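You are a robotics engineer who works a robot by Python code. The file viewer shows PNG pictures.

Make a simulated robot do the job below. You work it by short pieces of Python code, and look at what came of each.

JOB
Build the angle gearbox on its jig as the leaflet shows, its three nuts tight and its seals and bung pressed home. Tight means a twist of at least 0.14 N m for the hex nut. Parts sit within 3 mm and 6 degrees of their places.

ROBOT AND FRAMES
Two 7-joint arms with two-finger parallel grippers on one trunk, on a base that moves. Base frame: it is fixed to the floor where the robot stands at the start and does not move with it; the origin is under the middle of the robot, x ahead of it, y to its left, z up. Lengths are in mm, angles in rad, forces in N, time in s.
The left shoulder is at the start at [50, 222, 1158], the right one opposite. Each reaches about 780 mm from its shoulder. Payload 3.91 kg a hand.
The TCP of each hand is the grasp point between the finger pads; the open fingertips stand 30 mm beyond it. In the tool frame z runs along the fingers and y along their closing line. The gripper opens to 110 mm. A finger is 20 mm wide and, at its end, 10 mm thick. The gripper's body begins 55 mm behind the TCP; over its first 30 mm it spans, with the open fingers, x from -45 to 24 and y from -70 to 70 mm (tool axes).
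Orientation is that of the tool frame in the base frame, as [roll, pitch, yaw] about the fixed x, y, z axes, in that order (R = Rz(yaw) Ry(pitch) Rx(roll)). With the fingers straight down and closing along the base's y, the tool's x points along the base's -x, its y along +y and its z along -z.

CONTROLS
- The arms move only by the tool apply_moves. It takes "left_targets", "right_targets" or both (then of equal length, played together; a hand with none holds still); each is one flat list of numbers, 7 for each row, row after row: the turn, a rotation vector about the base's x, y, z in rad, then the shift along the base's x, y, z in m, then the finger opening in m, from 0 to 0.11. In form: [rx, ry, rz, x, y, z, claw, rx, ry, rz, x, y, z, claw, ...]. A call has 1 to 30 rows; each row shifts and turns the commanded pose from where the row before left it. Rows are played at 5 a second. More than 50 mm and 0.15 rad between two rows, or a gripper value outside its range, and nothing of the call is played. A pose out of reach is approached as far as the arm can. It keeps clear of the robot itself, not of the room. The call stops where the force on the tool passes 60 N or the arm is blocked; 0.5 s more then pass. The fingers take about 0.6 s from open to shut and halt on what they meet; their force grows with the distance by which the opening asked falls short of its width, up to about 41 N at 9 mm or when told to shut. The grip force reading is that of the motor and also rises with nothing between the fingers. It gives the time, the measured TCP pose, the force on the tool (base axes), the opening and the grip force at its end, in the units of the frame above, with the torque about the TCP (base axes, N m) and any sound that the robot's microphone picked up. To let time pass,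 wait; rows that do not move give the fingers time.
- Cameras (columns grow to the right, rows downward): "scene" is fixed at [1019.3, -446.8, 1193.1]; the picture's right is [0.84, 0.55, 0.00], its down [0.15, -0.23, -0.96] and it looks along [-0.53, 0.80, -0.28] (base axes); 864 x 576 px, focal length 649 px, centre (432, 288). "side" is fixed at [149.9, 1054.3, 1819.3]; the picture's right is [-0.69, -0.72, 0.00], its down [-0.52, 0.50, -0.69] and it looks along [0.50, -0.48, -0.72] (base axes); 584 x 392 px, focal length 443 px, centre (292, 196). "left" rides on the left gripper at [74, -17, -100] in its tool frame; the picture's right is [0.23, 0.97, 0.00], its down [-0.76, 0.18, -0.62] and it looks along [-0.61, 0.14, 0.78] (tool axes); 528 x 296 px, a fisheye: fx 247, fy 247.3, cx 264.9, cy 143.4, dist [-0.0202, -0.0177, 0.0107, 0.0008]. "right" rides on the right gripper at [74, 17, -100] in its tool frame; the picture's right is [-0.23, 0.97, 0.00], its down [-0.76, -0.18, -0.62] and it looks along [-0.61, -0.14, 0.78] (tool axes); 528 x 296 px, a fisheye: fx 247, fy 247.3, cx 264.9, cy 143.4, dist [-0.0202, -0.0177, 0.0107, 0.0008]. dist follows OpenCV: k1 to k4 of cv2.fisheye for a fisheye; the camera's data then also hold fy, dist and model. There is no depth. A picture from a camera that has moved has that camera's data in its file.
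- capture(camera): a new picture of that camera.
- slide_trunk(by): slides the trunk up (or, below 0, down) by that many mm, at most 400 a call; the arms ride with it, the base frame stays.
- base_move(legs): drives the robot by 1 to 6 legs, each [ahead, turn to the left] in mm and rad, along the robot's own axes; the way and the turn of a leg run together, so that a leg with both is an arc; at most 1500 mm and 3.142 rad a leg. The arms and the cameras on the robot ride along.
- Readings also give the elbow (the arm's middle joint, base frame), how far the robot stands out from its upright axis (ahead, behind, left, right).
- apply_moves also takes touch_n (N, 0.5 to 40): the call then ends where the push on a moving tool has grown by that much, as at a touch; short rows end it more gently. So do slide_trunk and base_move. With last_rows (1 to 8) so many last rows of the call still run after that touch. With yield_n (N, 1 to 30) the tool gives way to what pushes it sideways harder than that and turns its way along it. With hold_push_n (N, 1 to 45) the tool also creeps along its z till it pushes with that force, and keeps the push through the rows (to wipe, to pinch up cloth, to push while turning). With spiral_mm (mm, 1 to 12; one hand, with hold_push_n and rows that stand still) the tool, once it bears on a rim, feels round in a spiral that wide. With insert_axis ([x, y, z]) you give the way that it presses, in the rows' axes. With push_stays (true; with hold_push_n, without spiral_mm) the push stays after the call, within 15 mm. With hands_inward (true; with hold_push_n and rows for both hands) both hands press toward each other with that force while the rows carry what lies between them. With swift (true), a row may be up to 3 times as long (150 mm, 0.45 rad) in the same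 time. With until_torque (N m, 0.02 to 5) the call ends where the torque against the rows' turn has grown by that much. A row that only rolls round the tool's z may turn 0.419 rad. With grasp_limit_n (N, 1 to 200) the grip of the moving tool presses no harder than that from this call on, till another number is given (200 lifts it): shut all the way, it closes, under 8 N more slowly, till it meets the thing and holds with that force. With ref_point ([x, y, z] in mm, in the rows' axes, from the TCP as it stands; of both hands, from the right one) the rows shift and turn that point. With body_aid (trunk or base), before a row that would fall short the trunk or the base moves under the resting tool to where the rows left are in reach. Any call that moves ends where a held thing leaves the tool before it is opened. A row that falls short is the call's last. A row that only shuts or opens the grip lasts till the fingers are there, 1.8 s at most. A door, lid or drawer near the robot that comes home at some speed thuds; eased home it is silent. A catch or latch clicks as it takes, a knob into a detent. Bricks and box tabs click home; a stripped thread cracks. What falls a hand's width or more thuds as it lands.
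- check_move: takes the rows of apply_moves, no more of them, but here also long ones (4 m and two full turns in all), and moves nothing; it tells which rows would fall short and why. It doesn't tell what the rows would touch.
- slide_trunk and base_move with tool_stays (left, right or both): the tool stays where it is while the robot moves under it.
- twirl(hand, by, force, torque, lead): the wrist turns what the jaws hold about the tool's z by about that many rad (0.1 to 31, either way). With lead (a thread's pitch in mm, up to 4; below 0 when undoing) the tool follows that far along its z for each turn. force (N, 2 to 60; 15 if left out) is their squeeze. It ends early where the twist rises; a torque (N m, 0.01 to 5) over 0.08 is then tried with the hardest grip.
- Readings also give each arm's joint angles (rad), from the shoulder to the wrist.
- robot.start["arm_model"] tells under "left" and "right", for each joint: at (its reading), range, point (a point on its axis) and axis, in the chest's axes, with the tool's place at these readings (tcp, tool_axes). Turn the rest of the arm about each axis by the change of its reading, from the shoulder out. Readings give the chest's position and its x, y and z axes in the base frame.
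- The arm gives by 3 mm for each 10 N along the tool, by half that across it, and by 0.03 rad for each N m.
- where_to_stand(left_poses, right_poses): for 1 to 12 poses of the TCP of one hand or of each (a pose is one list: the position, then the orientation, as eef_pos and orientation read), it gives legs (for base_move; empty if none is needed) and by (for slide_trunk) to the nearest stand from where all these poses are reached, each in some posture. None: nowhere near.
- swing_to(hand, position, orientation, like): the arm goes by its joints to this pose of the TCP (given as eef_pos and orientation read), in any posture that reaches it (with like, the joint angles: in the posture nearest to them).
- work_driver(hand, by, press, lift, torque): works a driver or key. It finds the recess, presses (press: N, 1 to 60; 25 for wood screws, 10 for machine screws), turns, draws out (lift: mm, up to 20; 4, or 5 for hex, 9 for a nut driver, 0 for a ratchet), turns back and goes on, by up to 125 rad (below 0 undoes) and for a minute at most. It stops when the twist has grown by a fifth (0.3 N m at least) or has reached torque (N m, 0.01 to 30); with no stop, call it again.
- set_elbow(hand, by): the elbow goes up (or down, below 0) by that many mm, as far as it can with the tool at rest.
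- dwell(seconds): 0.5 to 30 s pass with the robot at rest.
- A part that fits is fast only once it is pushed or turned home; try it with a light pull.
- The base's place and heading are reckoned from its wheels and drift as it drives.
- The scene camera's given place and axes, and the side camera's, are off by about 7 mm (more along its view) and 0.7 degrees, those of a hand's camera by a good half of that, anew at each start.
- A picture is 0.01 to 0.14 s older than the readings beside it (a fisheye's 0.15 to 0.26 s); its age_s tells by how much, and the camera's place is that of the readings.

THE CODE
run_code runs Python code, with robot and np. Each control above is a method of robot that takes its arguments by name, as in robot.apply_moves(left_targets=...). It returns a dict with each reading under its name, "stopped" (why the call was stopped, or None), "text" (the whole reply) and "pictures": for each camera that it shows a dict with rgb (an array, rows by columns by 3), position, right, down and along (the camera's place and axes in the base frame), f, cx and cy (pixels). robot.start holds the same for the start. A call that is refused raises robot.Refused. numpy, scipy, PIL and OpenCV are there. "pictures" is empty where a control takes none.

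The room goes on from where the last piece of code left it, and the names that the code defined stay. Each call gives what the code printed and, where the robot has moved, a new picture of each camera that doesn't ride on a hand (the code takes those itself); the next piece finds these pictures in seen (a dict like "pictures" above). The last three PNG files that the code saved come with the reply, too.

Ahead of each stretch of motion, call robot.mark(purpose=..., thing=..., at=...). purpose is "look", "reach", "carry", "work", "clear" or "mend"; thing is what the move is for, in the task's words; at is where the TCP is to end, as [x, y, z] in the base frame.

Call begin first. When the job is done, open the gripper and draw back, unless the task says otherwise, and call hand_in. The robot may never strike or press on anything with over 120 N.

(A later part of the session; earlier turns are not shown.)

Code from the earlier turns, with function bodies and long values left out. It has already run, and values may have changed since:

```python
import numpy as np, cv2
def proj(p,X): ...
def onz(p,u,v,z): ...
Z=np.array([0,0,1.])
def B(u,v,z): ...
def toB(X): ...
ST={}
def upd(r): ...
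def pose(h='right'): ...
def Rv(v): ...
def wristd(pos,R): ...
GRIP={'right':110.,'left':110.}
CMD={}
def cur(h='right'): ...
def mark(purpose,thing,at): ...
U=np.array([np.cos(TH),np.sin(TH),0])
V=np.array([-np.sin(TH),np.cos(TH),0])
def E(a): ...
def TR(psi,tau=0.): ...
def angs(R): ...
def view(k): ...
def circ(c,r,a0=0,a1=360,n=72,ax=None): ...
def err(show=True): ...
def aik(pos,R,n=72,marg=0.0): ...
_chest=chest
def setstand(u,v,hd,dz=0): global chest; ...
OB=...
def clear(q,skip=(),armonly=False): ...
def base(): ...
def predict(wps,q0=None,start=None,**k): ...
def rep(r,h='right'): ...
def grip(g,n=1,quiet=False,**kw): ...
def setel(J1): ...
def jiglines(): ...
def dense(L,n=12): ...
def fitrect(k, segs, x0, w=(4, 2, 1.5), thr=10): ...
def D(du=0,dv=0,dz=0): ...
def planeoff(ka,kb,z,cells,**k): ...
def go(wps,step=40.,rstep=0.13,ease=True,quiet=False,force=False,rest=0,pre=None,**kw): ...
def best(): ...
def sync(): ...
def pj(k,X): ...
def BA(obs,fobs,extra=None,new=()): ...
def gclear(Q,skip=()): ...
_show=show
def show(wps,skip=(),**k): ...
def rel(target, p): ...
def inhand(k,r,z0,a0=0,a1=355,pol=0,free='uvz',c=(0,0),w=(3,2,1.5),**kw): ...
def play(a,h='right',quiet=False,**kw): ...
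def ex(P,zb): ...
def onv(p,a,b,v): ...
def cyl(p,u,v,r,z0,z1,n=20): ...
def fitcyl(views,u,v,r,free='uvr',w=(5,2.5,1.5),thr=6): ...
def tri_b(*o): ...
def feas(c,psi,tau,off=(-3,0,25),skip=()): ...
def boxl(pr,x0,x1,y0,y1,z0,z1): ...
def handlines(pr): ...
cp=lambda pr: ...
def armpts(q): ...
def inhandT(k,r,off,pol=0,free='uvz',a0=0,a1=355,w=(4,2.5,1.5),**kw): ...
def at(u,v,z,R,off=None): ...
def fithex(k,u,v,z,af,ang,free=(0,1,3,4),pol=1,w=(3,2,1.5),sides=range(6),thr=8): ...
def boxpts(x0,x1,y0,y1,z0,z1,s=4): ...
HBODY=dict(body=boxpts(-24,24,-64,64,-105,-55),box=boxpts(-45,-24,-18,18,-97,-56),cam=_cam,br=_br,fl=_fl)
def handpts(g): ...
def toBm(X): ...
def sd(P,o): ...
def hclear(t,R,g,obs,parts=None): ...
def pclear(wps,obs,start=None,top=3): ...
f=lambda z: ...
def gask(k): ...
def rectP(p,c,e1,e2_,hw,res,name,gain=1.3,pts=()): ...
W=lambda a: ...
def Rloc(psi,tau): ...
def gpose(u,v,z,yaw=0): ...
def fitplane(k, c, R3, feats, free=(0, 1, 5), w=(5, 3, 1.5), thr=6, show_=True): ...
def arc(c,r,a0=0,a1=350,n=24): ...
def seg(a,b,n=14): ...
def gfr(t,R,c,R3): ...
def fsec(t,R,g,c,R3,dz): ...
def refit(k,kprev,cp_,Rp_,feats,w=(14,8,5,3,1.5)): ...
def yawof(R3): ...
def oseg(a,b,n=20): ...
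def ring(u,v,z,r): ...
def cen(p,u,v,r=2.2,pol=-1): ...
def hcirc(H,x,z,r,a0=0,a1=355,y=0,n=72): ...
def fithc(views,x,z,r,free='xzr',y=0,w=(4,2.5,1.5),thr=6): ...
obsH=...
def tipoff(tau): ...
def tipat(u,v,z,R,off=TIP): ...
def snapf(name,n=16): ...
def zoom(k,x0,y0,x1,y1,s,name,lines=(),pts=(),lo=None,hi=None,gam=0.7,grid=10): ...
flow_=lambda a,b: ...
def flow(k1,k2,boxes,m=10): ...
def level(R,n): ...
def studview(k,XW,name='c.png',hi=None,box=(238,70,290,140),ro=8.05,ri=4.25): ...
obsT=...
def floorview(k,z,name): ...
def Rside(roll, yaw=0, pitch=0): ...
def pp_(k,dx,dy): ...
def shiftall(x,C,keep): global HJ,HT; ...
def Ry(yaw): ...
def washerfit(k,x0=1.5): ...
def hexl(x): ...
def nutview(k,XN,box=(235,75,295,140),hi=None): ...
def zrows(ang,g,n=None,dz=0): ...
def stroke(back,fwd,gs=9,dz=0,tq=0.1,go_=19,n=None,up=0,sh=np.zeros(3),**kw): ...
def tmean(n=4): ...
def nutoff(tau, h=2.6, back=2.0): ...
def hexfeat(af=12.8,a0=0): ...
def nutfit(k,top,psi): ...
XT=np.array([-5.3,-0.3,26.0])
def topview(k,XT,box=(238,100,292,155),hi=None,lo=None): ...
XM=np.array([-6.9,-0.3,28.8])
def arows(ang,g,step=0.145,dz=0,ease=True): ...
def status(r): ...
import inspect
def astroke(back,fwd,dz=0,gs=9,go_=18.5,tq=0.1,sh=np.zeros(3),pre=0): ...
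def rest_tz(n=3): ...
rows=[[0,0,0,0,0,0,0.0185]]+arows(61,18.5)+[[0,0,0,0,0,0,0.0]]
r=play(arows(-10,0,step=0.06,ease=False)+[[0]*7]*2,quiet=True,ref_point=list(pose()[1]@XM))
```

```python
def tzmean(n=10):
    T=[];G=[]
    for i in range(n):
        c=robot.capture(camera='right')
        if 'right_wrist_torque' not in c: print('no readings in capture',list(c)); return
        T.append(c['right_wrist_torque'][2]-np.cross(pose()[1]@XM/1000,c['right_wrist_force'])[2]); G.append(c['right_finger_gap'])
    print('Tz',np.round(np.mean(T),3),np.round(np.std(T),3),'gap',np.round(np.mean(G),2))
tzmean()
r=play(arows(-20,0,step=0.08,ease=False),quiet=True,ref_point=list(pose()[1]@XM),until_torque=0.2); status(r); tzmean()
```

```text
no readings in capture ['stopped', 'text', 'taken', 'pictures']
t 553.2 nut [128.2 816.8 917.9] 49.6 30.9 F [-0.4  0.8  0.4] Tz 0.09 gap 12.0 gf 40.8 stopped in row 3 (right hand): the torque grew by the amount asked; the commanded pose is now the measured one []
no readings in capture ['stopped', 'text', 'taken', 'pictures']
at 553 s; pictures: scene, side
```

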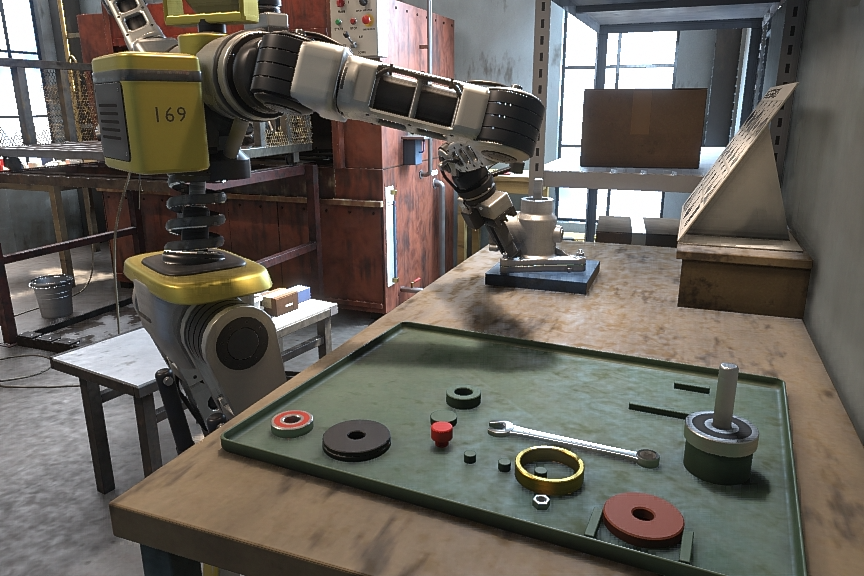

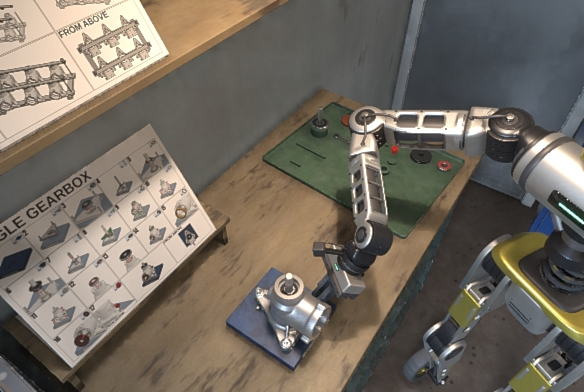

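```python
r=upd(robot.dwell(seconds=0.5)); status(r)
r=play(arows(-9,0,step=0.015,ease=False),quiet=True,ref_point=list(pose()[1]@XM),until_torque=0.15); status(r); print(ST['right_wrist_torque'])
snapf('nc4'); topview('nc4',XT,hi=255,lo=20)
```

```text
t 553.7 nut [128.2 816.6 917.9] 49.6 30.8 F [ 1.1 -0.1 -0.6] Tz 0.14 gap 12.0 gf 40.8 None []
t 554.5 nut [128.3 816.7 918. ] 49.4 30.9 F [ 0.4 -0.8 -0.5] Tz 0.06 gap 11.9 gf 41.1 stopped in row 3 (right hand): the torque grew by the amount asked; the commanded pose is now the measured one []
[-0.03, 0.03, 0.05]
held [127.9 815.7 921.7] px stud [[262.2 127.8]] px washer [[264.8 126. ]] z other -0.5
at 554 s; pictures: scene, side, c.png
```

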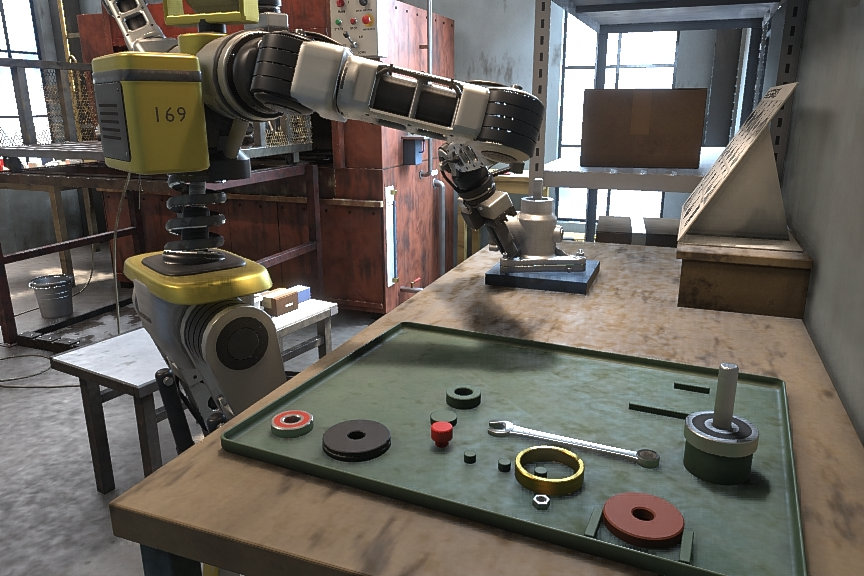

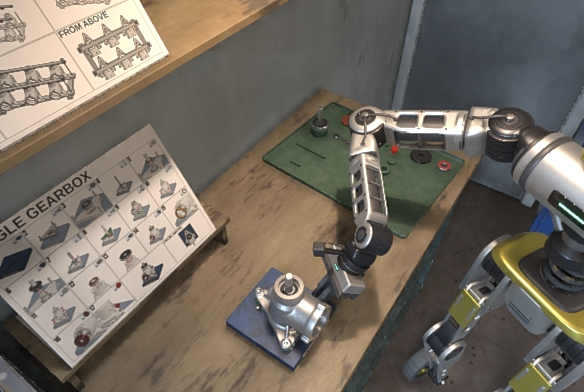

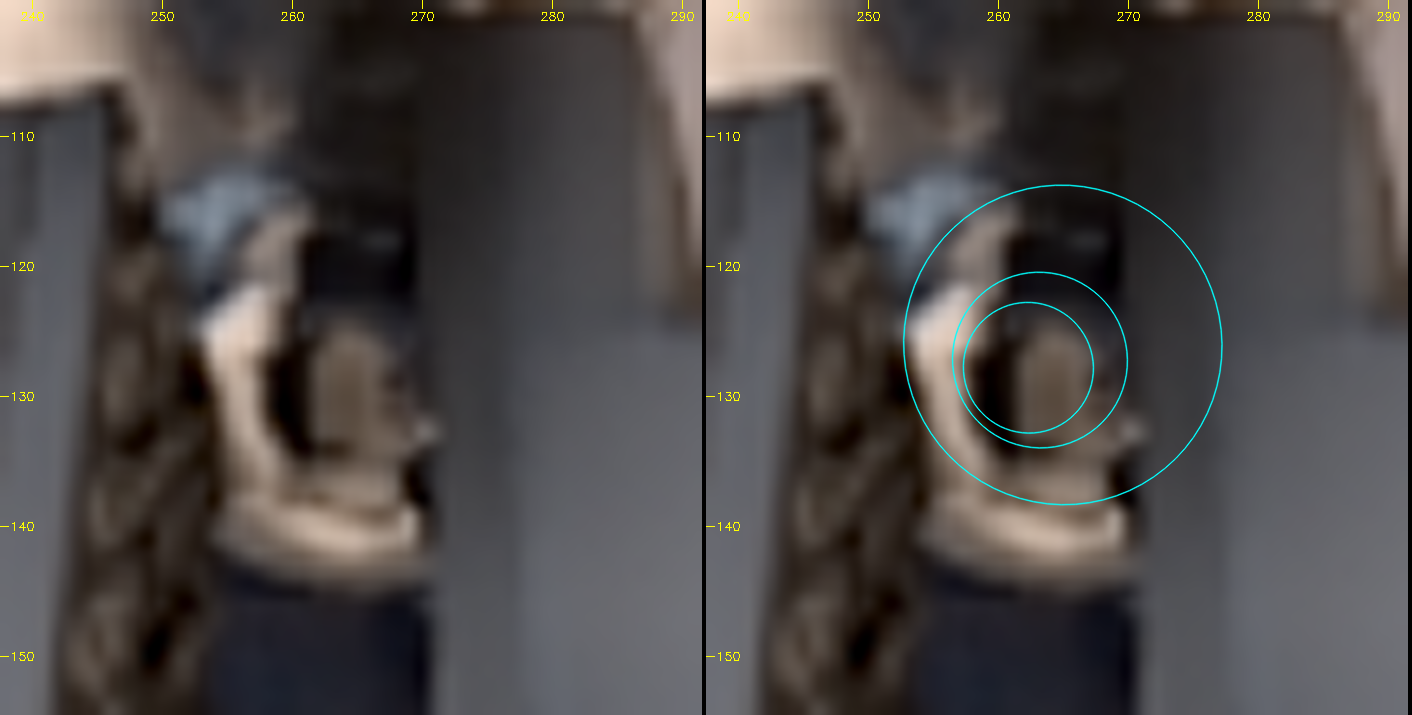

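```python
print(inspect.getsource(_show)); print(obsT.keys(), obsH.keys()); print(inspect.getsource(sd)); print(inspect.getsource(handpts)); print(HBODY.shape if hasattr(HBODY,'shape') else HBODY); print(OB)
N3=B(345.3,124,867.2); RN=TR(81,-30); XO=nutoff(-30); print(XO)
tN=N3-RN@XO; print(toB(tN),hclear(tN,RN,26,obsT)[:4])
S=aik(tN,RN,36); print(S[(S[:,5]>0)&(S[:,2]<0.3)].round(2))
```

```text
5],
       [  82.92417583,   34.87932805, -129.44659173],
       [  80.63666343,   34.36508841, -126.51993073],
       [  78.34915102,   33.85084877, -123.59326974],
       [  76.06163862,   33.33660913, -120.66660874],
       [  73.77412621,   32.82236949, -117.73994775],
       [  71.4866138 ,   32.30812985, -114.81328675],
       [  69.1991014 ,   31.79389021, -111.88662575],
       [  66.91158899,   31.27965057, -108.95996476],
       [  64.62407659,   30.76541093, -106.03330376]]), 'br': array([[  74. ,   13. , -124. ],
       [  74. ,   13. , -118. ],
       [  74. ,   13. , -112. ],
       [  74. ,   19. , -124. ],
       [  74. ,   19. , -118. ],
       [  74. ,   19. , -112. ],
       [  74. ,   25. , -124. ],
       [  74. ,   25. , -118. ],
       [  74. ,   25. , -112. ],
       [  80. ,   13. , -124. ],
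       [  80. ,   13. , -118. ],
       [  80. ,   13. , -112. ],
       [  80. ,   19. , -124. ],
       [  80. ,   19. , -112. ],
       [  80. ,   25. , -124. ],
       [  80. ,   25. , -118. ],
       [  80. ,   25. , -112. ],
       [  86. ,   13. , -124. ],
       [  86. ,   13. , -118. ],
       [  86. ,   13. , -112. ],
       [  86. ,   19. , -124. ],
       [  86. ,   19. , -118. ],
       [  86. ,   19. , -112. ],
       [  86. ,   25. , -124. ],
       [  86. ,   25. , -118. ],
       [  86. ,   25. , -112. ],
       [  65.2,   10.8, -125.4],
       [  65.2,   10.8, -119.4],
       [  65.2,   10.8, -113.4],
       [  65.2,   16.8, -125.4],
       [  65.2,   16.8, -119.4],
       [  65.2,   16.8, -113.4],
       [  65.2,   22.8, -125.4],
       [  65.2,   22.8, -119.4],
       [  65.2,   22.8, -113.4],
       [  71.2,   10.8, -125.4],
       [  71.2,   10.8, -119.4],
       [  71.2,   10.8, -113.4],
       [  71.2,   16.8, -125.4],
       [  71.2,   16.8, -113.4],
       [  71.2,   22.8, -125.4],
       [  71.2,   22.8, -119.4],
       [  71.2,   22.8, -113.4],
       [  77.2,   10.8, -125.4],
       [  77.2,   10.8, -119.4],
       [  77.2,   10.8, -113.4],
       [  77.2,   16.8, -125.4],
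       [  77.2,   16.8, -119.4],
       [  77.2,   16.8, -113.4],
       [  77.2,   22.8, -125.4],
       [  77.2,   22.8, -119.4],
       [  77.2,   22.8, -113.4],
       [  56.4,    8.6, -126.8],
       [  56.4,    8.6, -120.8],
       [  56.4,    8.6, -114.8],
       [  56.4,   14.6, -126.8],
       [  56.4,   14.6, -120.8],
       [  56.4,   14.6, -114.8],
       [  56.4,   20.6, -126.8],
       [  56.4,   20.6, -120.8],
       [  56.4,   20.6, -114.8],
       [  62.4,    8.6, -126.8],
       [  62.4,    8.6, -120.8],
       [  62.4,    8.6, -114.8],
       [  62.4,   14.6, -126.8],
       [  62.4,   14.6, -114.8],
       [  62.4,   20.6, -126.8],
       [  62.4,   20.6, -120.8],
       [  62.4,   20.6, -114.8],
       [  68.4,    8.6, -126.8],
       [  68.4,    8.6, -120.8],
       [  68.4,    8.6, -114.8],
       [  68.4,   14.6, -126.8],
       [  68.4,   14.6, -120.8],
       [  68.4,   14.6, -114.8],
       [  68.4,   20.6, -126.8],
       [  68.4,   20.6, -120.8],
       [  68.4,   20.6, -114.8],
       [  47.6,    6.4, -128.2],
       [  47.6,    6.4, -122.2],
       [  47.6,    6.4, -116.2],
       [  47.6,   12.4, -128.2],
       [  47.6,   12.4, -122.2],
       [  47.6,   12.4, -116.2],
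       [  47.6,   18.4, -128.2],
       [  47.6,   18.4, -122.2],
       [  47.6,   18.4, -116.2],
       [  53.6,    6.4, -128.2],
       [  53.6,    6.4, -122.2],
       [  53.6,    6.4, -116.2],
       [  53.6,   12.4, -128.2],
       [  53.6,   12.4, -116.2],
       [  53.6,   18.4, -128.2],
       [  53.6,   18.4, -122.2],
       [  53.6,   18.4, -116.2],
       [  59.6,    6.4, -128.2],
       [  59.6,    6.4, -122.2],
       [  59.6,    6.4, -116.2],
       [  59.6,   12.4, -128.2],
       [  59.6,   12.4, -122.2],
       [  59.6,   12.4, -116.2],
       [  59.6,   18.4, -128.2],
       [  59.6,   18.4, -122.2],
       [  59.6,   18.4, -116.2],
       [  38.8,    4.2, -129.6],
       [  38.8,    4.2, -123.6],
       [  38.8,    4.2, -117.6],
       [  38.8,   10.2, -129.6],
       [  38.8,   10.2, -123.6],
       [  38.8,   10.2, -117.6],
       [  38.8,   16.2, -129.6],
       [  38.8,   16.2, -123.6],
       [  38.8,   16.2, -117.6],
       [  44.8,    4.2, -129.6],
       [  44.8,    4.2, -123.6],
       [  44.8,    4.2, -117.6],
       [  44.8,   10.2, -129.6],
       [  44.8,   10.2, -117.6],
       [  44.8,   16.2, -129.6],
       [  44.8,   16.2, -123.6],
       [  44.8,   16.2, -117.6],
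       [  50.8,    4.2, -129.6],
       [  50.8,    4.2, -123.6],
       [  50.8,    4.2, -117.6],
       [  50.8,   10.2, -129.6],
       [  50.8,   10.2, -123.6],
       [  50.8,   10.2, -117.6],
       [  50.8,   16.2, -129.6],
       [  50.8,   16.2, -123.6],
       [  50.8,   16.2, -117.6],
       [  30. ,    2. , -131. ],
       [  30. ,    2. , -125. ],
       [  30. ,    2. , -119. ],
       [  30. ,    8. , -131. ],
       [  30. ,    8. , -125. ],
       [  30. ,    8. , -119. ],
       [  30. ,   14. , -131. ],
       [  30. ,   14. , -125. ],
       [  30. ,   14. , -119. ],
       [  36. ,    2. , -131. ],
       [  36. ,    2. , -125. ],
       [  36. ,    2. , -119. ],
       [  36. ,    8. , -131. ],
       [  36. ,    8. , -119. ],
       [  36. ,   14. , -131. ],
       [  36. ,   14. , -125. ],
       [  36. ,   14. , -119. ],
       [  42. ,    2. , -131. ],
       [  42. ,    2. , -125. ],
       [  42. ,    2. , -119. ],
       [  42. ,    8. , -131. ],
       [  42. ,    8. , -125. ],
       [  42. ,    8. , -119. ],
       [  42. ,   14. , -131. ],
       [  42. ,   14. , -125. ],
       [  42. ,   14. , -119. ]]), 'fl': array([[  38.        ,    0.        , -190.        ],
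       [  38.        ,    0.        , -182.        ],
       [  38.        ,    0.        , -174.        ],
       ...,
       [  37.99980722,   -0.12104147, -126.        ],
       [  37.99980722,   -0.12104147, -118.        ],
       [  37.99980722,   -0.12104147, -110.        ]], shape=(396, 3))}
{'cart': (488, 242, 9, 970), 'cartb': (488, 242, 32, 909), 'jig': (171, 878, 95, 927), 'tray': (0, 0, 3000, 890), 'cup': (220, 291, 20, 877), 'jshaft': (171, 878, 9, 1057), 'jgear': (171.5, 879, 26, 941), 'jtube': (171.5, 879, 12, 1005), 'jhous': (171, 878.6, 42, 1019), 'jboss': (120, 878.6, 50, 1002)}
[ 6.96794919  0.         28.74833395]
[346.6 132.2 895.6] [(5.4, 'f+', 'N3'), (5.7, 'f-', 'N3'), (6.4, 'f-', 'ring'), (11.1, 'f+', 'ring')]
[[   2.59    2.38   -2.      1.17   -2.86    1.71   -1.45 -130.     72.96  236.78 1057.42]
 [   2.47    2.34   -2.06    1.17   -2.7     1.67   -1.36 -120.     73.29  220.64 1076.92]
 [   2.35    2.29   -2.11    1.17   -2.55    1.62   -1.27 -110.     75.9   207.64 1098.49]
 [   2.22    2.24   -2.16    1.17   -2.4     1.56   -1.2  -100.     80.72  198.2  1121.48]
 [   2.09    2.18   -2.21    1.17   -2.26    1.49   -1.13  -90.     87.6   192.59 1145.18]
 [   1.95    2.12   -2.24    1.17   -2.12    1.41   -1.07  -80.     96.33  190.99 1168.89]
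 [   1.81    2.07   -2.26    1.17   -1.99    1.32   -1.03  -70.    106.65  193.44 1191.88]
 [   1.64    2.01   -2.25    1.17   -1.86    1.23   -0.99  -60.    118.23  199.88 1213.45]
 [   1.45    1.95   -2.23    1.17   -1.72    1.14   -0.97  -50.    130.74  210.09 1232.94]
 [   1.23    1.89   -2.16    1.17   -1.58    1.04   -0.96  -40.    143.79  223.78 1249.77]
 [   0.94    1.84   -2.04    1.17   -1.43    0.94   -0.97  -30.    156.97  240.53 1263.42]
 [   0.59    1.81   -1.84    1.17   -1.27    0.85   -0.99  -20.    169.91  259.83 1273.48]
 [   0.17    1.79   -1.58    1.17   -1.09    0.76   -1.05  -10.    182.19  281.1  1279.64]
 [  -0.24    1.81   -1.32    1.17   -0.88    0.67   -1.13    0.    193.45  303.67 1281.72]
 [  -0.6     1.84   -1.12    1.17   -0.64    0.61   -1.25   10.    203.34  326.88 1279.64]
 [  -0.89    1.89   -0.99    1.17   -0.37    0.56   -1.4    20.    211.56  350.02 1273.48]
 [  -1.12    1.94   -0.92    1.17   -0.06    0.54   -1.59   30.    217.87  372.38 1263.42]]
at 554 s; pictures: none, as the robot has not moved
```

```python
p,R,_=cur()
hov=tN+Z*22
wps=[(p-R[:,2]*14+Z*8,R,20),(p-R[:,2]*45+Z*12,R,24),(B(150,690,1010),TR(55,22),26),(B(300,420,995),TR(70,-3),26),(B(346,180,960),TR(80,-27),26),(hov,RN,26)]
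r=show(wps); pclear(wps,obsH); pclear(wps,obsT)
a,Q,worst,cl,pp=predict(wps); print(Q[::2].round(2))
```

```text
rows 21 worst 0.1 arm clear (82, 'jboss') qend [ 1.2   1.95 -2.05  1.22 -1.63  1.11 -0.97] margin [1.61 0.52 0.51 0.22 0.47 0.59 1.54] maxwd 503 elbow z 1175
   hand clear (0, 'jboss')
[(3.7, 'f-', 'boss', [119.0, 805.0, 964.0]), (17.7, 'f+', 'boss', [122.0, 808.0, 953.0]), (18.8, 'f-', 'lugR', [119.0, 805.0, 964.0])]
[(16.7, 'f-', 'ring', [347.0, 136.0, 922.0]), (17.0, 'f+', 'N3', [347.0, 132.0, 918.0]), (17.1, 'f-', 'N3', [347.0, 132.0, 918.0])]
[[ 1.27  0.9  -1.58  2.02 -2.39  1.34  1.46]
 [ 1.34  1.06 -1.54  2.2  -2.23  1.39  1.38]
 [ 1.35  1.39 -1.53  2.3  -2.04  1.29  1.08]
 [ 1.35  1.64 -1.53  2.27 -1.85  1.24  0.72]
 [ 1.34  1.82 -1.53  2.15 -1.69  1.25  0.33]
 [ 1.32  1.92 -1.55  1.99 -1.59  1.31 -0.02]
 [ 1.29  1.99 -1.57  1.84 -1.56  1.37 -0.3 ]
 [ 1.24  2.03 -1.62  1.7  -1.59  1.39 -0.54]
 [ 1.2   2.05 -1.7   1.53 -1.63  1.36 -0.75]
 [ 1.17  2.03 -1.83  1.37 -1.67  1.27 -0.9 ]
 [ 1.2   1.95 -2.05  1.22 -1.63  1.11 -0.97]]
at 554 s; pictures: none, as the robot has not moved
```

```python
mark('clear','nut on the front right stud',p-R[:,2]*45)
grip(18,quiet=True)
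p,R,_=cur()
wps=[(p-R[:,2]*14+Z*3,R,18),(p-R[:,2]*45-V*14+Z*6,R,20),(B(150,690,1005),TR(55,22),26),(B(300,420,995),TR(70,-3),26),(B(346,180,960),TR(80,-27),26),(hov,RN,26)]
pclear(wps,obsH)
mark('reach','third nut',hov)
r=go(wps,rest=2); err(); snapf('n3a')
t,R=view('n3a')['tcp']; print(proj(view('n3a'),N3))
zoom('n3a',200,40,330,170,8,'a.png',lines=[hexl(B(345.3,124,870.5),21)] if False else [circ(B(345.3,124,870.5),4.15),circ(B(345.3,124,870.5),7.5)],lo=0,hi=230)
```

```text
[(4.7, 'f-', 'boss', [121.0, 808.0, 952.0]), (13.2, 'f-', 'lugR', [121.0, 808.0, 952.0]), (21.5, 'f+', 'boss', [121.0, 808.0, 952.0])]
t 559.7 tcp [344.8 131.4 917.5] F [-0.3  0.   0.2] T [-0.02  0.03  0.01] gap 26.1 gf 0.0 q [ 1.18  1.95 -2.05  1.22 -1.61  1.1  -0.97] 
meas [344.5 129.7 916.3] [ 80.86 -30.02  -0.05] err [-2.1 -2.6 -1.2] [-0.0002  0.0009 -0.0025]
[[257.31850554  76.99564077]]
at 560 s; pictures: scene, side, a.png
```

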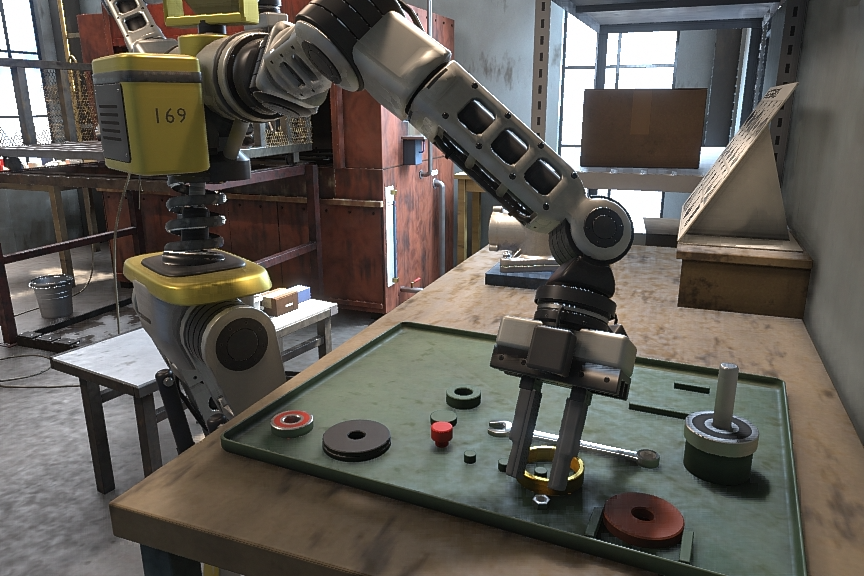

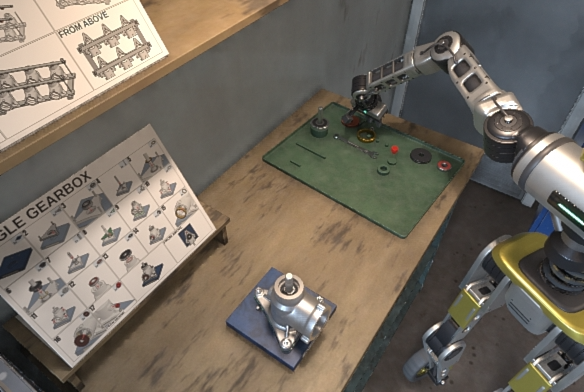

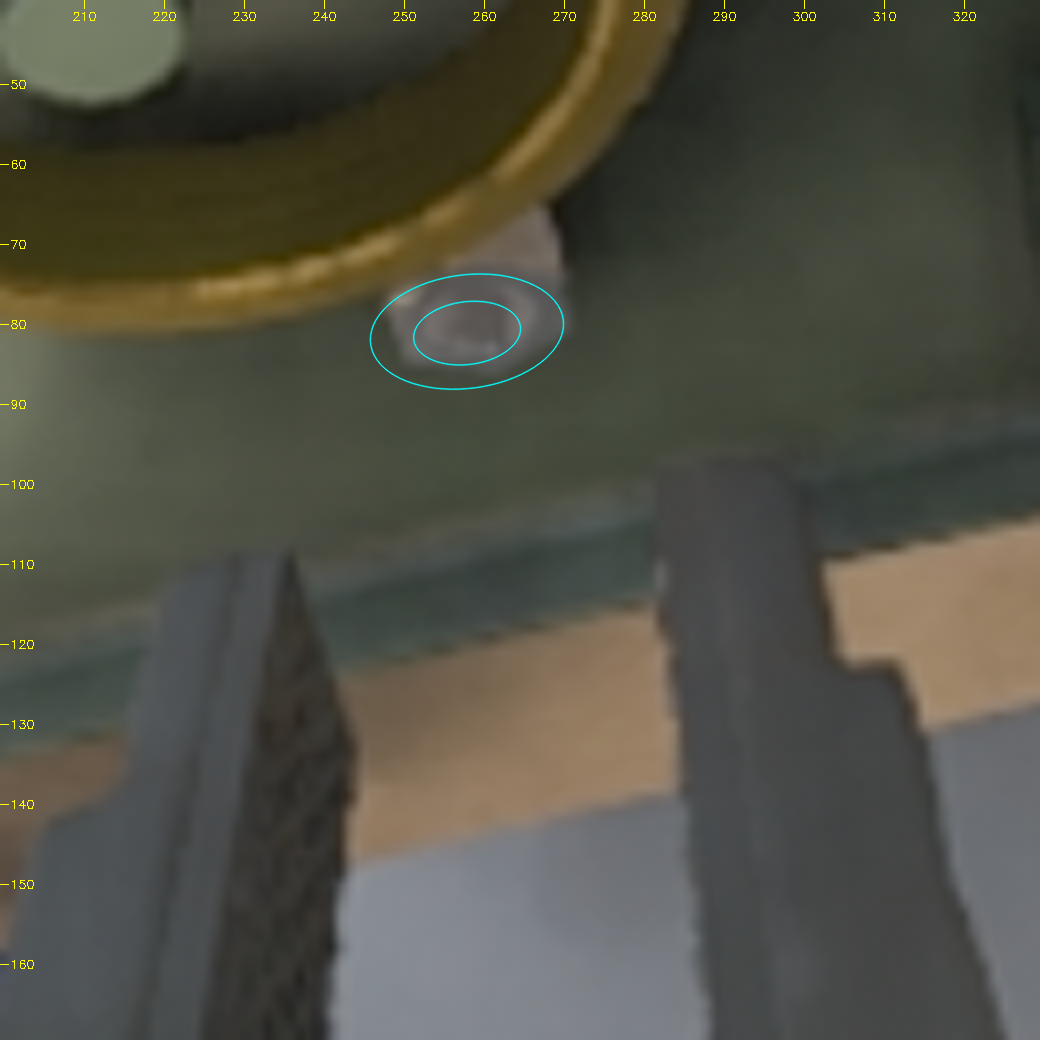

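```python
c=onz(view('n3a'),258.6,80.0,870.5); print(toB(c))
N3=np.array([c[0],c[1],867.2]); tN=N3-RN@XO
sync(); print(toB(cur()[0]),toB(tN))
mark('reach','third nut',tN)
r=go([(tN+Z*4,RN,22)],step=10); err()
r=go([(tN-Z*3,RN,22)],step=1.5,ease=False,touch_n=2); err(); print(r['stopped'])
snapf('n3b'); t,R=view('n3b')['tcp']; cw=t+R@XO; print(toB(cw))
zoom('n3b',210,60,320,170,9,'a.png',lines=[circ(np.r_[cw[:2],870.5],4.15),circ(np.r_[cw[:2],870.5],7.5)],lo=0,hi=200)
```

```text
[346.2 124.9 870.5]
[345.  130.6 916.7] [347.5 133.1 895.6]
t 560.7 tcp [348.  133.9 901.7] F [0.7 0.4 0.4] T [ 0.01 -0.   -0.02] gap 21.6 gf 0.0 q [ 1.19  1.9  -2.11  1.18 -1.58  1.05 -0.97] 
meas [348.7 132.2 902.9] [ 81.31 -30.04  -0.09] err [ 1.2 -1.   3.3] [-0.0005  0.0017  0.0055]
t 562.4 tcp [349.6 135.9 895. ] F [ 0.3 -1.   1.3] T [-0.02  0.    0.02] gap 21.6 gf 0.0 q [ 1.19  1.87 -2.14  1.16 -1.56  1.03 -0.96] stopped in row 5 (right hand): the force on the tool changed by as much as was asked; the commanded pose now lies on the row's line, as far along as the tool got
meas [349.1 134.1 896. ] [ 81.35 -30.01  -0.  ] err [1.6 0.9 1. ] [-0.0002  0.0001  0.0061]
stopped in row 5 (right hand): the force on the tool changed by as much as was asked; the commanded pose now lies on the row's line, as far along as the tool got
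[347.8 125.8 867.6]
at 562 s; pictures: scene, side, a.png
```

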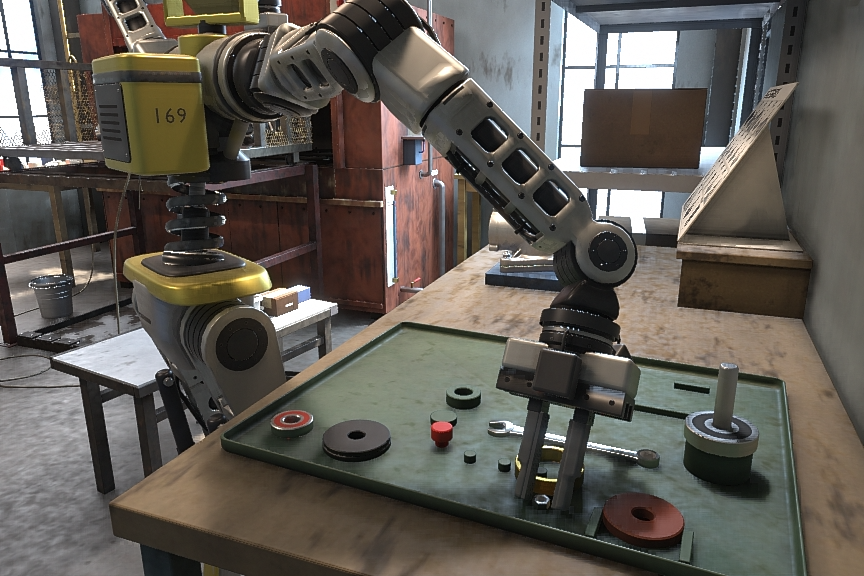

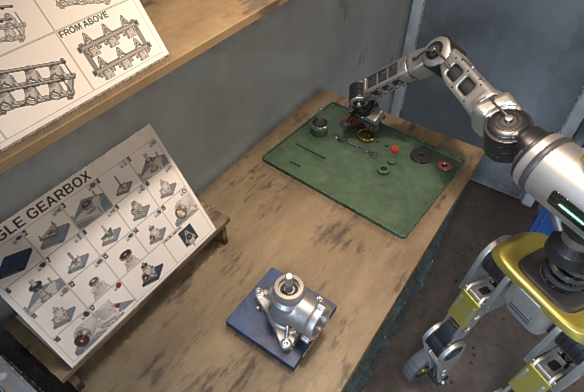

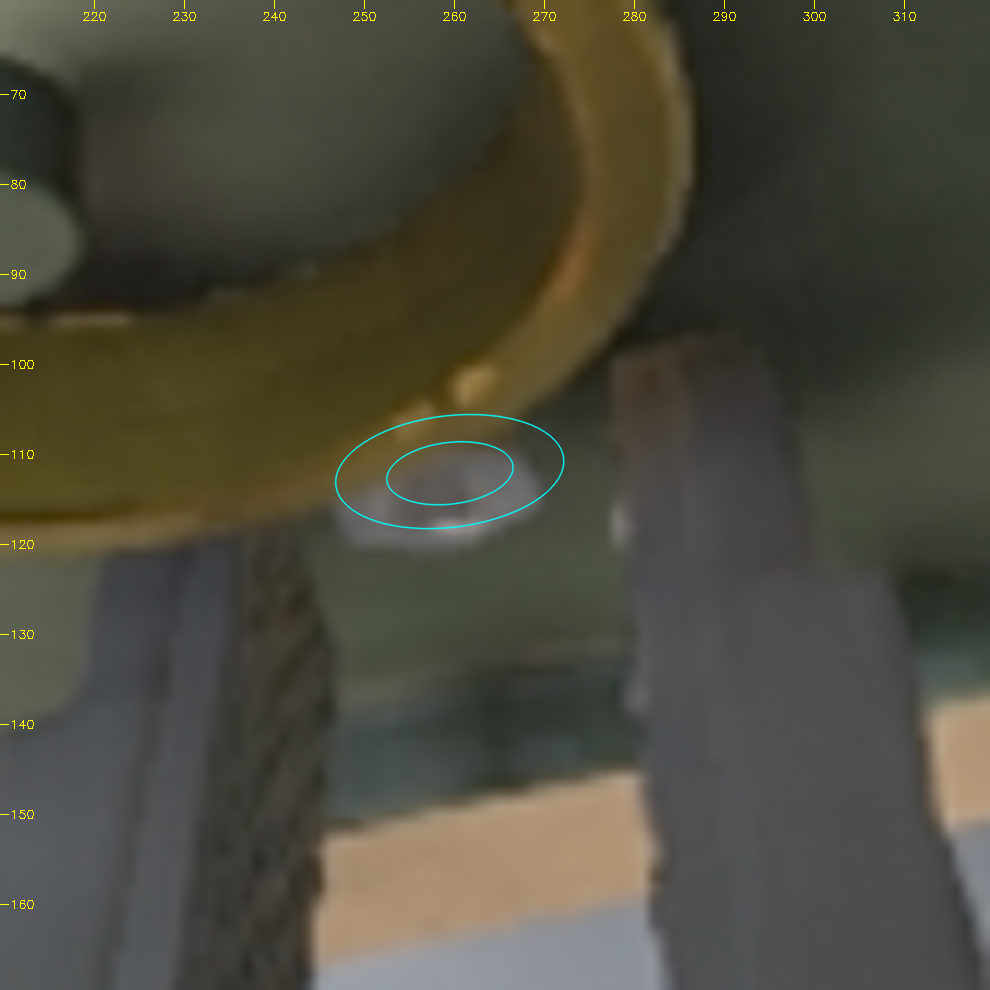

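```python
sh=-U*1.0-V*0.5+Z*0.4
r=play([[0,0,0,*(sh/1000),0.017],[0,0,0,0,0,0,0.007]],quiet=False); err()
snapf('n3c'); t,R=view('n3c')['tcp']; cw=t+R@XO; print(toB(cw))
zoom('n3c',210,60,320,170,9,'a.png',lines=[circ(np.r_[cw[:2],870.5],4.15),circ(np.r_[cw[:2],870.5],7.5)],lo=0,hi=200)
```

```text
t 563.3 tcp [347.3 134.7 896. ] F [ 0.1  0.4 -0.3] T [0. 0. 0.] gap 12.1 gf 22.6 q [ 1.19  1.88 -2.13  1.17 -1.56  1.04 -0.96] 
meas [348.7 133.1 897. ] [ 81.33 -29.99  -0.08] err [2.2 0.5 1.6] [0.0004 0.0013 0.0058]
[347.4 124.9 868.6]
at 563 s; pictures: scene, side, a.png
```

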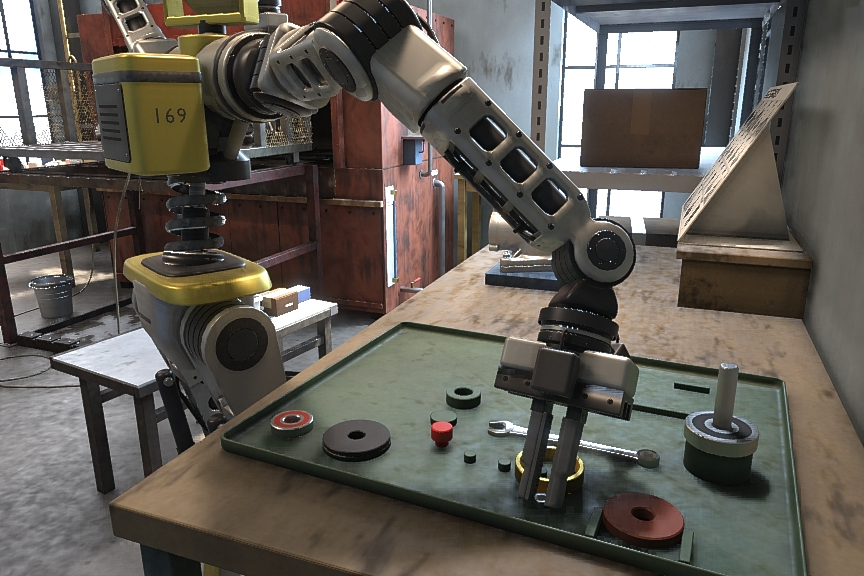

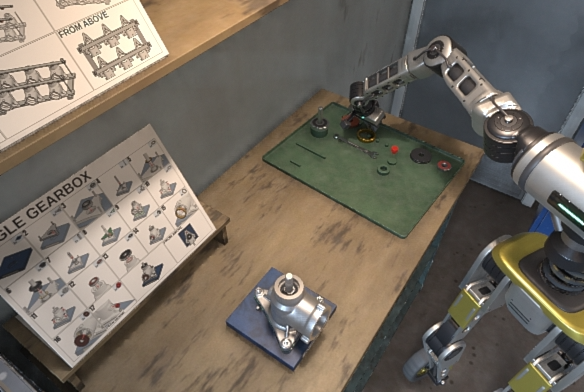

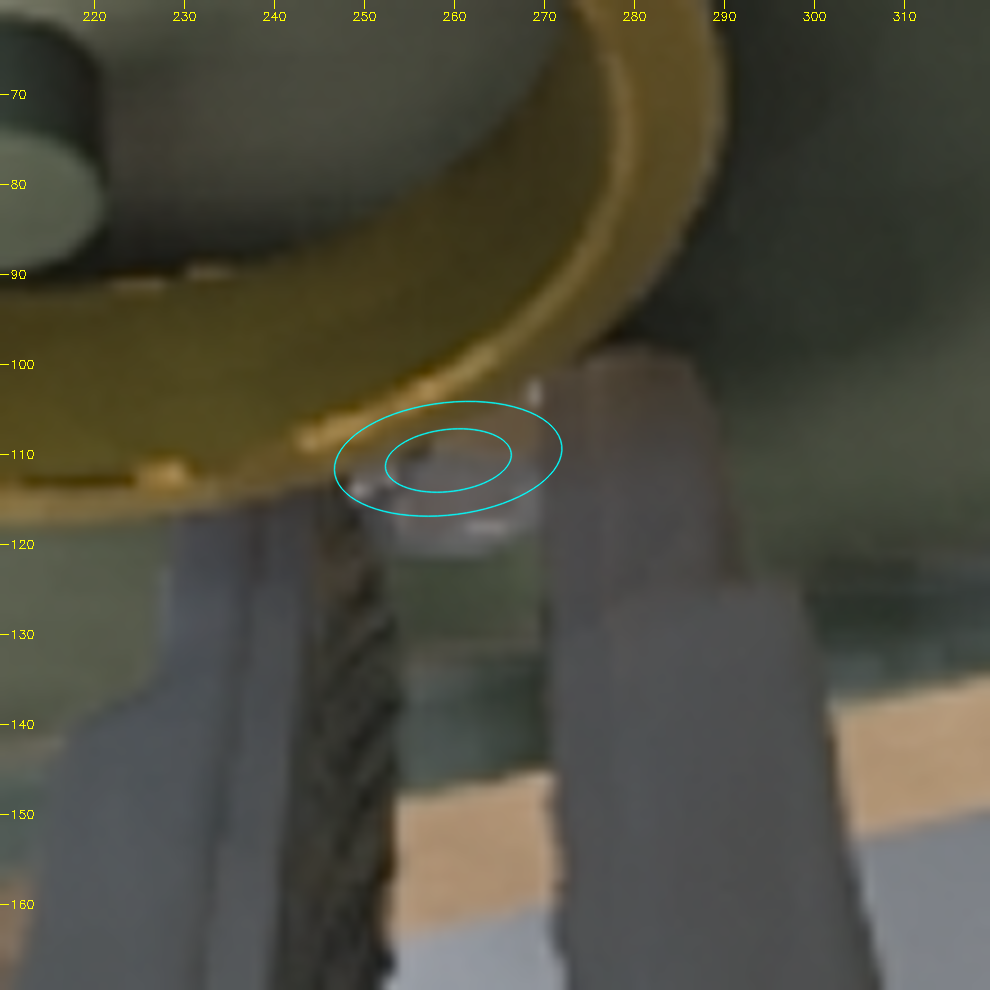

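```python
print(base(), ST['chest position'], toB(ST['chest position']))
Bn=B(130.5,943,917); XM=XO.copy()
for tau in(-30,):
    for psi in range(36,165,8):
        R=TR(psi,tau); t=Bn-R@XM; print(psi,hclear(t,R,18.5,obsH)[:2])
bu,bv=base()[0]
for hd in(80,88,96):
    setstand(bu,bv,hd,80)
    for psi in(50,80,110,145):
        R=TR(psi,-30); t=Bn-R@XM; S=aik(t,R,36,0.05); S=S[(S[:,5]>0)&(S[:,2]<0.3)] if len(S) else S
        S=S[np.abs(S[:,7]+50)<25] if len(S) else S
        print(hd,psi,round(wristd(t,R)),[(s[:8].round(2).tolist(),clear(s[:7],armonly=True)) for s in S[::4]])
chest=_chest
```

```text
(array([-291.8,  489.6]), np.float64(61.9)) [135.0, 241.5, 1232.8] [-294.3  489.1 1232.8]
36 [(-7.2, 'body', 'neck'), (4.2, 'f+', 'boss')]
44 [(1.8, 'body', 'neck'), (6.3, 'f+', 'boss')]
52 [(8.2, 'f+', 'boss'), (10.9, 'body', 'neck')]
60 [(9.4, 'f+', 'boss'), (13.8, 'f+', 'body')]
68 [(10.9, 'f+', 'boss'), (13.2, 'f+', 'body')]
76 [(12.1, 'f-', 'lugL'), (12.6, 'f+', 'boss')]
84 [(10.0, 'f-', 'lugL'), (14.1, 'f+', 'body')]
92 [(8.7, 'f-', 'lugL'), (15.5, 'f+', 'body')]
100 [(8.3, 'f-', 'lugL'), (13.6, 'f-', 'boss')]
108 [(8.7, 'f-', 'lugL'), (11.7, 'f-', 'boss')]
116 [(9.4, 'f-', 'lugL'), (10.1, 'f-', 'boss')]
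124 [(8.1, 'f-', 'lugL'), (8.8, 'f-', 'boss')]
132 [(6.5, 'f-', 'lugL'), (7.5, 'f-', 'boss')]
140 [(4.7, 'f-', 'lugL'), (5.2, 'f-', 'boss')]
148 [(2.7, 'f-', 'lugL'), (3.2, 'f-', 'boss')]
156 [(0.6, 'f-', 'lugL'), (1.7, 'f-', 'boss')]
164 [(-0.6, 'f-', 'lugL'), (0.6, 'f-', 'boss')]
80 50 598 []
80 80 598 []
80 110 577 [([1.43, 0.34, -1.91, 0.5, -1.48, 1.76, -0.37, -70.0], (70, 'jboss'))]
80 145 530 [([1.51, 0.51, -1.96, 1.03, -1.7, 1.62, -0.59, -70.0], (57, 'jboss'))]
88 50 572 [([1.41, 0.73, -1.86, 0.59, -1.06, 1.72, 0.48, -70.0], (46, 'jshaft'))]
88 80 571 [([1.42, 0.64, -1.88, 0.6, -1.26, 1.77, 0.07, -70.0], (58, 'jshaft'))]
88 110 549 [([1.47, 0.67, -1.92, 0.86, -1.46, 1.72, -0.21, -70.0], (70, 'jboss'))]
88 145 501 [([1.54, 0.77, -1.98, 1.23, -1.71, 1.61, -0.5, -70.0], (57, 'jboss'))]
96 50 550 [([1.42, 1.03, -1.85, 0.85, -1.07, 1.65, 0.56, -70.0], (49, 'jshaft'))]
96 80 547 [([1.45, 0.94, -1.88, 0.88, -1.26, 1.72, 0.18, -70.0], (60, 'jshaft'))]
96 110 523 [([1.5, 0.94, -1.93, 1.08, -1.47, 1.7, -0.13, -70.0], (70, 'jboss'))]
96 145 474 [([1.57, 1.01, -2.01, 1.4, -1.73, 1.61, -0.44, -70.0], (57, 'jboss'))]
at 563 s; pictures: none, as the robot has not moved
```

```python
p,R,g=cur()
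m1=B(200,400,1000); Rm=TR(72,-30)
w1=[(p+Z*25,R,7),(B(330,170,965),TR(80,-30),7),(m1,Rm,7)]
show(w1); pclear(w1,obsT); a,Q,worst,cl,pp=predict(w1); print(Q[::2].round(2))
Cb=B(*base()[0],0); Rz_=Rv(Z*np.radians(30)); m2=Rz_@(m1-Cb)+Cb; Rm2=Rz_@Rm; print(toB(m2),angs(Rm2))
RB_=TR(110,-30); hB=B(130.5,943,926+3.25+12)-RB_@XM; print(toB(hB))
setstand(*base()[0],91.9,75)
w2=[(B(70,800,1045),TR(104,-30),7),(B(70,900,1048),TR(107,-30),7),(B(108,955,1030),TR(110,-30),7),(hB,RB_,7)]
show(w2,q0=Q[-1],start=(m2,Rm2,7)); pclear(w2,obsH,start=(m2,Rm2,7)); a,Q2,worst,cl,pp=predict(w2,q0=Q[-1],start=(m2,Rm2,7)); print(Q2[::2].round(2))
chest=_chest
```

```text
rows 10 worst 0.2 arm clear (105, 'cart') qend [ 1.1   1.9  -1.46  2.13 -1.59  1.72  0.08] margin [1.8  0.46 0.52 0.38 1.15 0.28 2.03] maxwd 504 elbow z 1260
   hand clear (73, 'cartb')
[(0.6, 'f+', 'N3', [346.0, 133.0, 902.0]), (0.6, 'f-', 'N3', [346.0, 133.0, 902.0]), (9.0, 'f-', 'ring', [346.0, 133.0, 902.0])]
[[ 1.17  1.94 -2.04  1.21 -1.6   1.1  -0.97]
 [ 1.09  2.08 -1.77  1.5  -1.7   1.31 -0.82]
 [ 1.07  2.1  -1.65  1.73 -1.71  1.45 -0.59]
 [ 1.07  2.07 -1.56  1.94 -1.68  1.58 -0.33]
 [ 1.09  1.94 -1.48  2.11 -1.61  1.7  -0.01]]
[ 178.9  657.9 1000. ] (np.float64(102.0), np.float64(-30.0), np.float64(0.0))
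[127.6 950.8 969.6]
rows 12 worst 0.2 arm clear (79, 'jshaft') qend [ 1.49  0.85 -1.8   1.03 -1.54  1.81 -0.14] margin [1.33 0.72 0.77 0.33 1.31 0.03 2.53] maxwd 530 elbow z 1211
   hand clear (-3, 'jboss')
[(5.1, 'f-', 'boss', [128.0, 951.0, 970.0]), (10.9, 'f+', 'boss', [128.0, 951.0, 970.0]), (14.6, 'f+', 'lugT', [70.0, 871.0, 1048.0])]
[[ 1.11  1.84 -1.43  2.17 -1.56  1.77  0.16]
 [ 1.17  1.58 -1.31  2.16 -1.44  1.94  0.41]
 [ 1.56  1.34 -1.64  1.97 -1.38  1.97  0.47]
 [ 1.63  1.12 -1.72  1.66 -1.39  1.98  0.32]
 [ 1.62  0.9  -1.75  1.23 -1.47  1.97  0.04]
 [ 1.53  0.85 -1.79  1.05 -1.54  1.86 -0.13]]
at 563 s; pictures: none, as the robot has not moved
```

```python
Rm=TR(72,-22)
w1=[(p+Z*25,R,7),(B(330,170,965),TR(80,-28),7),(m1,Rm,7)]
pre=B(112,972,1005)
mark('carry','third nut',pre)
r=go(w1)
r=upd(robot.base_move(legs=[[0,float(np.radians(30))]])); CMD.pop('right',None); rep(r); print(base(),r['stopped'])
w2=[(B(70,800,1047),TR(104,-18),7),(B(68,905,1050),TR(107,-18),7),(pre,TR(110,-28),7)]
show(w2); pclear(w2,obsH)
```

```text
t 565.9 tcp [203.5 400.4 999.8] F [-0.1  0.8  0.1] T [-0.03 -0.01 -0.01] gap 12.1 gf 23.0 q [ 1.1   1.98 -1.47  2.17 -1.6   1.59  0.03] 
t 568.0 tcp [ 184.   650.  1000.3] F [-0.6 -0.4  0.2] T [ 0.02 -0.03  0.01] gap 12.1 gf 22.8 q [ 1.1   1.98 -1.47  2.18 -1.6   1.59  0.03] 
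(array([-296.6,  489.4]), np.float64(90.7)) None
rows 11 worst 0.2 arm clear (99, 'jshaft') qend [ 1.43  0.76 -1.51  0.93 -1.71  1.96 -0.18] margin [1.52 0.63 1.05 0.27 1.15 0.03 2.56] maxwd 541 elbow z 1201
   hand clear (11, 'jboss')
[(16.7, 'f+', 'lugT', [68.0, 862.0, 1049.0]), (25.3, 'f+', 'boss', [68.0, 875.0, 1050.0]), (27.4, 'f-', 'lugT', [68.0, 875.0, 1050.0])]
at 568 s; pictures: scene, side
```

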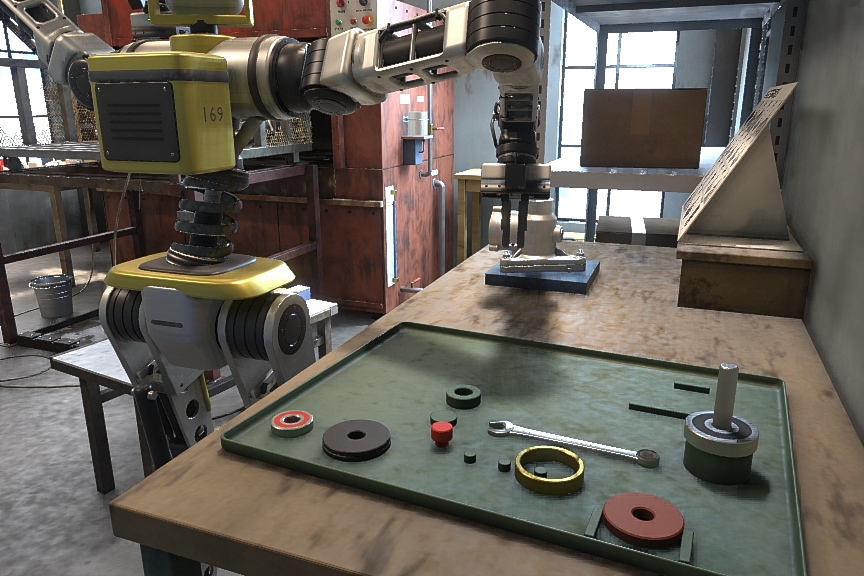

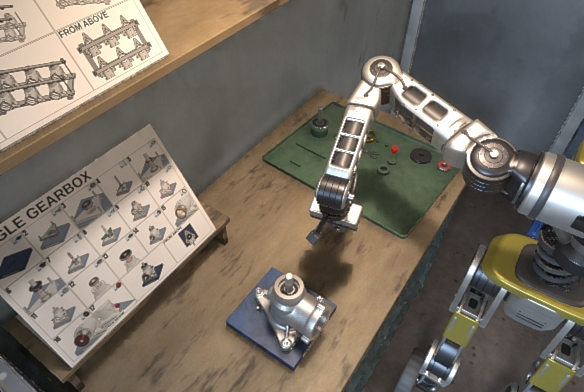

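```python
snapf('n3d'); t,R=view('n3d')['tcp']; err()
K3={'rb':B(69.3,168,873.9),'bs':B(149,163,874),'bung':B(230,191,883.6),'rs':B(430,131,873),'cart':B(488,242,969)}
zoom('n3d',0,0,528,296,3,'a.png',pts=list(K3.values()),lo=0,hi=255,gam=0.8,grid=50)
top=XO+R.T@(Rv(V*0)@np.zeros(3))+TR(0,-30).T@Z*3.25
n0=TR(0,-30).T@Z
L=[circ(np.zeros(3),r_)@TR(0,-30)+top for r_ in(4.15,6.5)]
zoom('n3d',225,80,300,145,14,'b.png',lines=[l@R.T+t for l in L],lo=0,hi=230); zoom('n3d',225,80,300,145,14,'c.png',lo=0,hi=230)
```

```text
meas [ 183.5  649.5 1000. ] [100.87 -22.32   0.12] err [-0.4 -0.5 -0.3] [0.0004 0.0003 0.0006]
at 568 s; pictures: a.png, b.png, c.png
```

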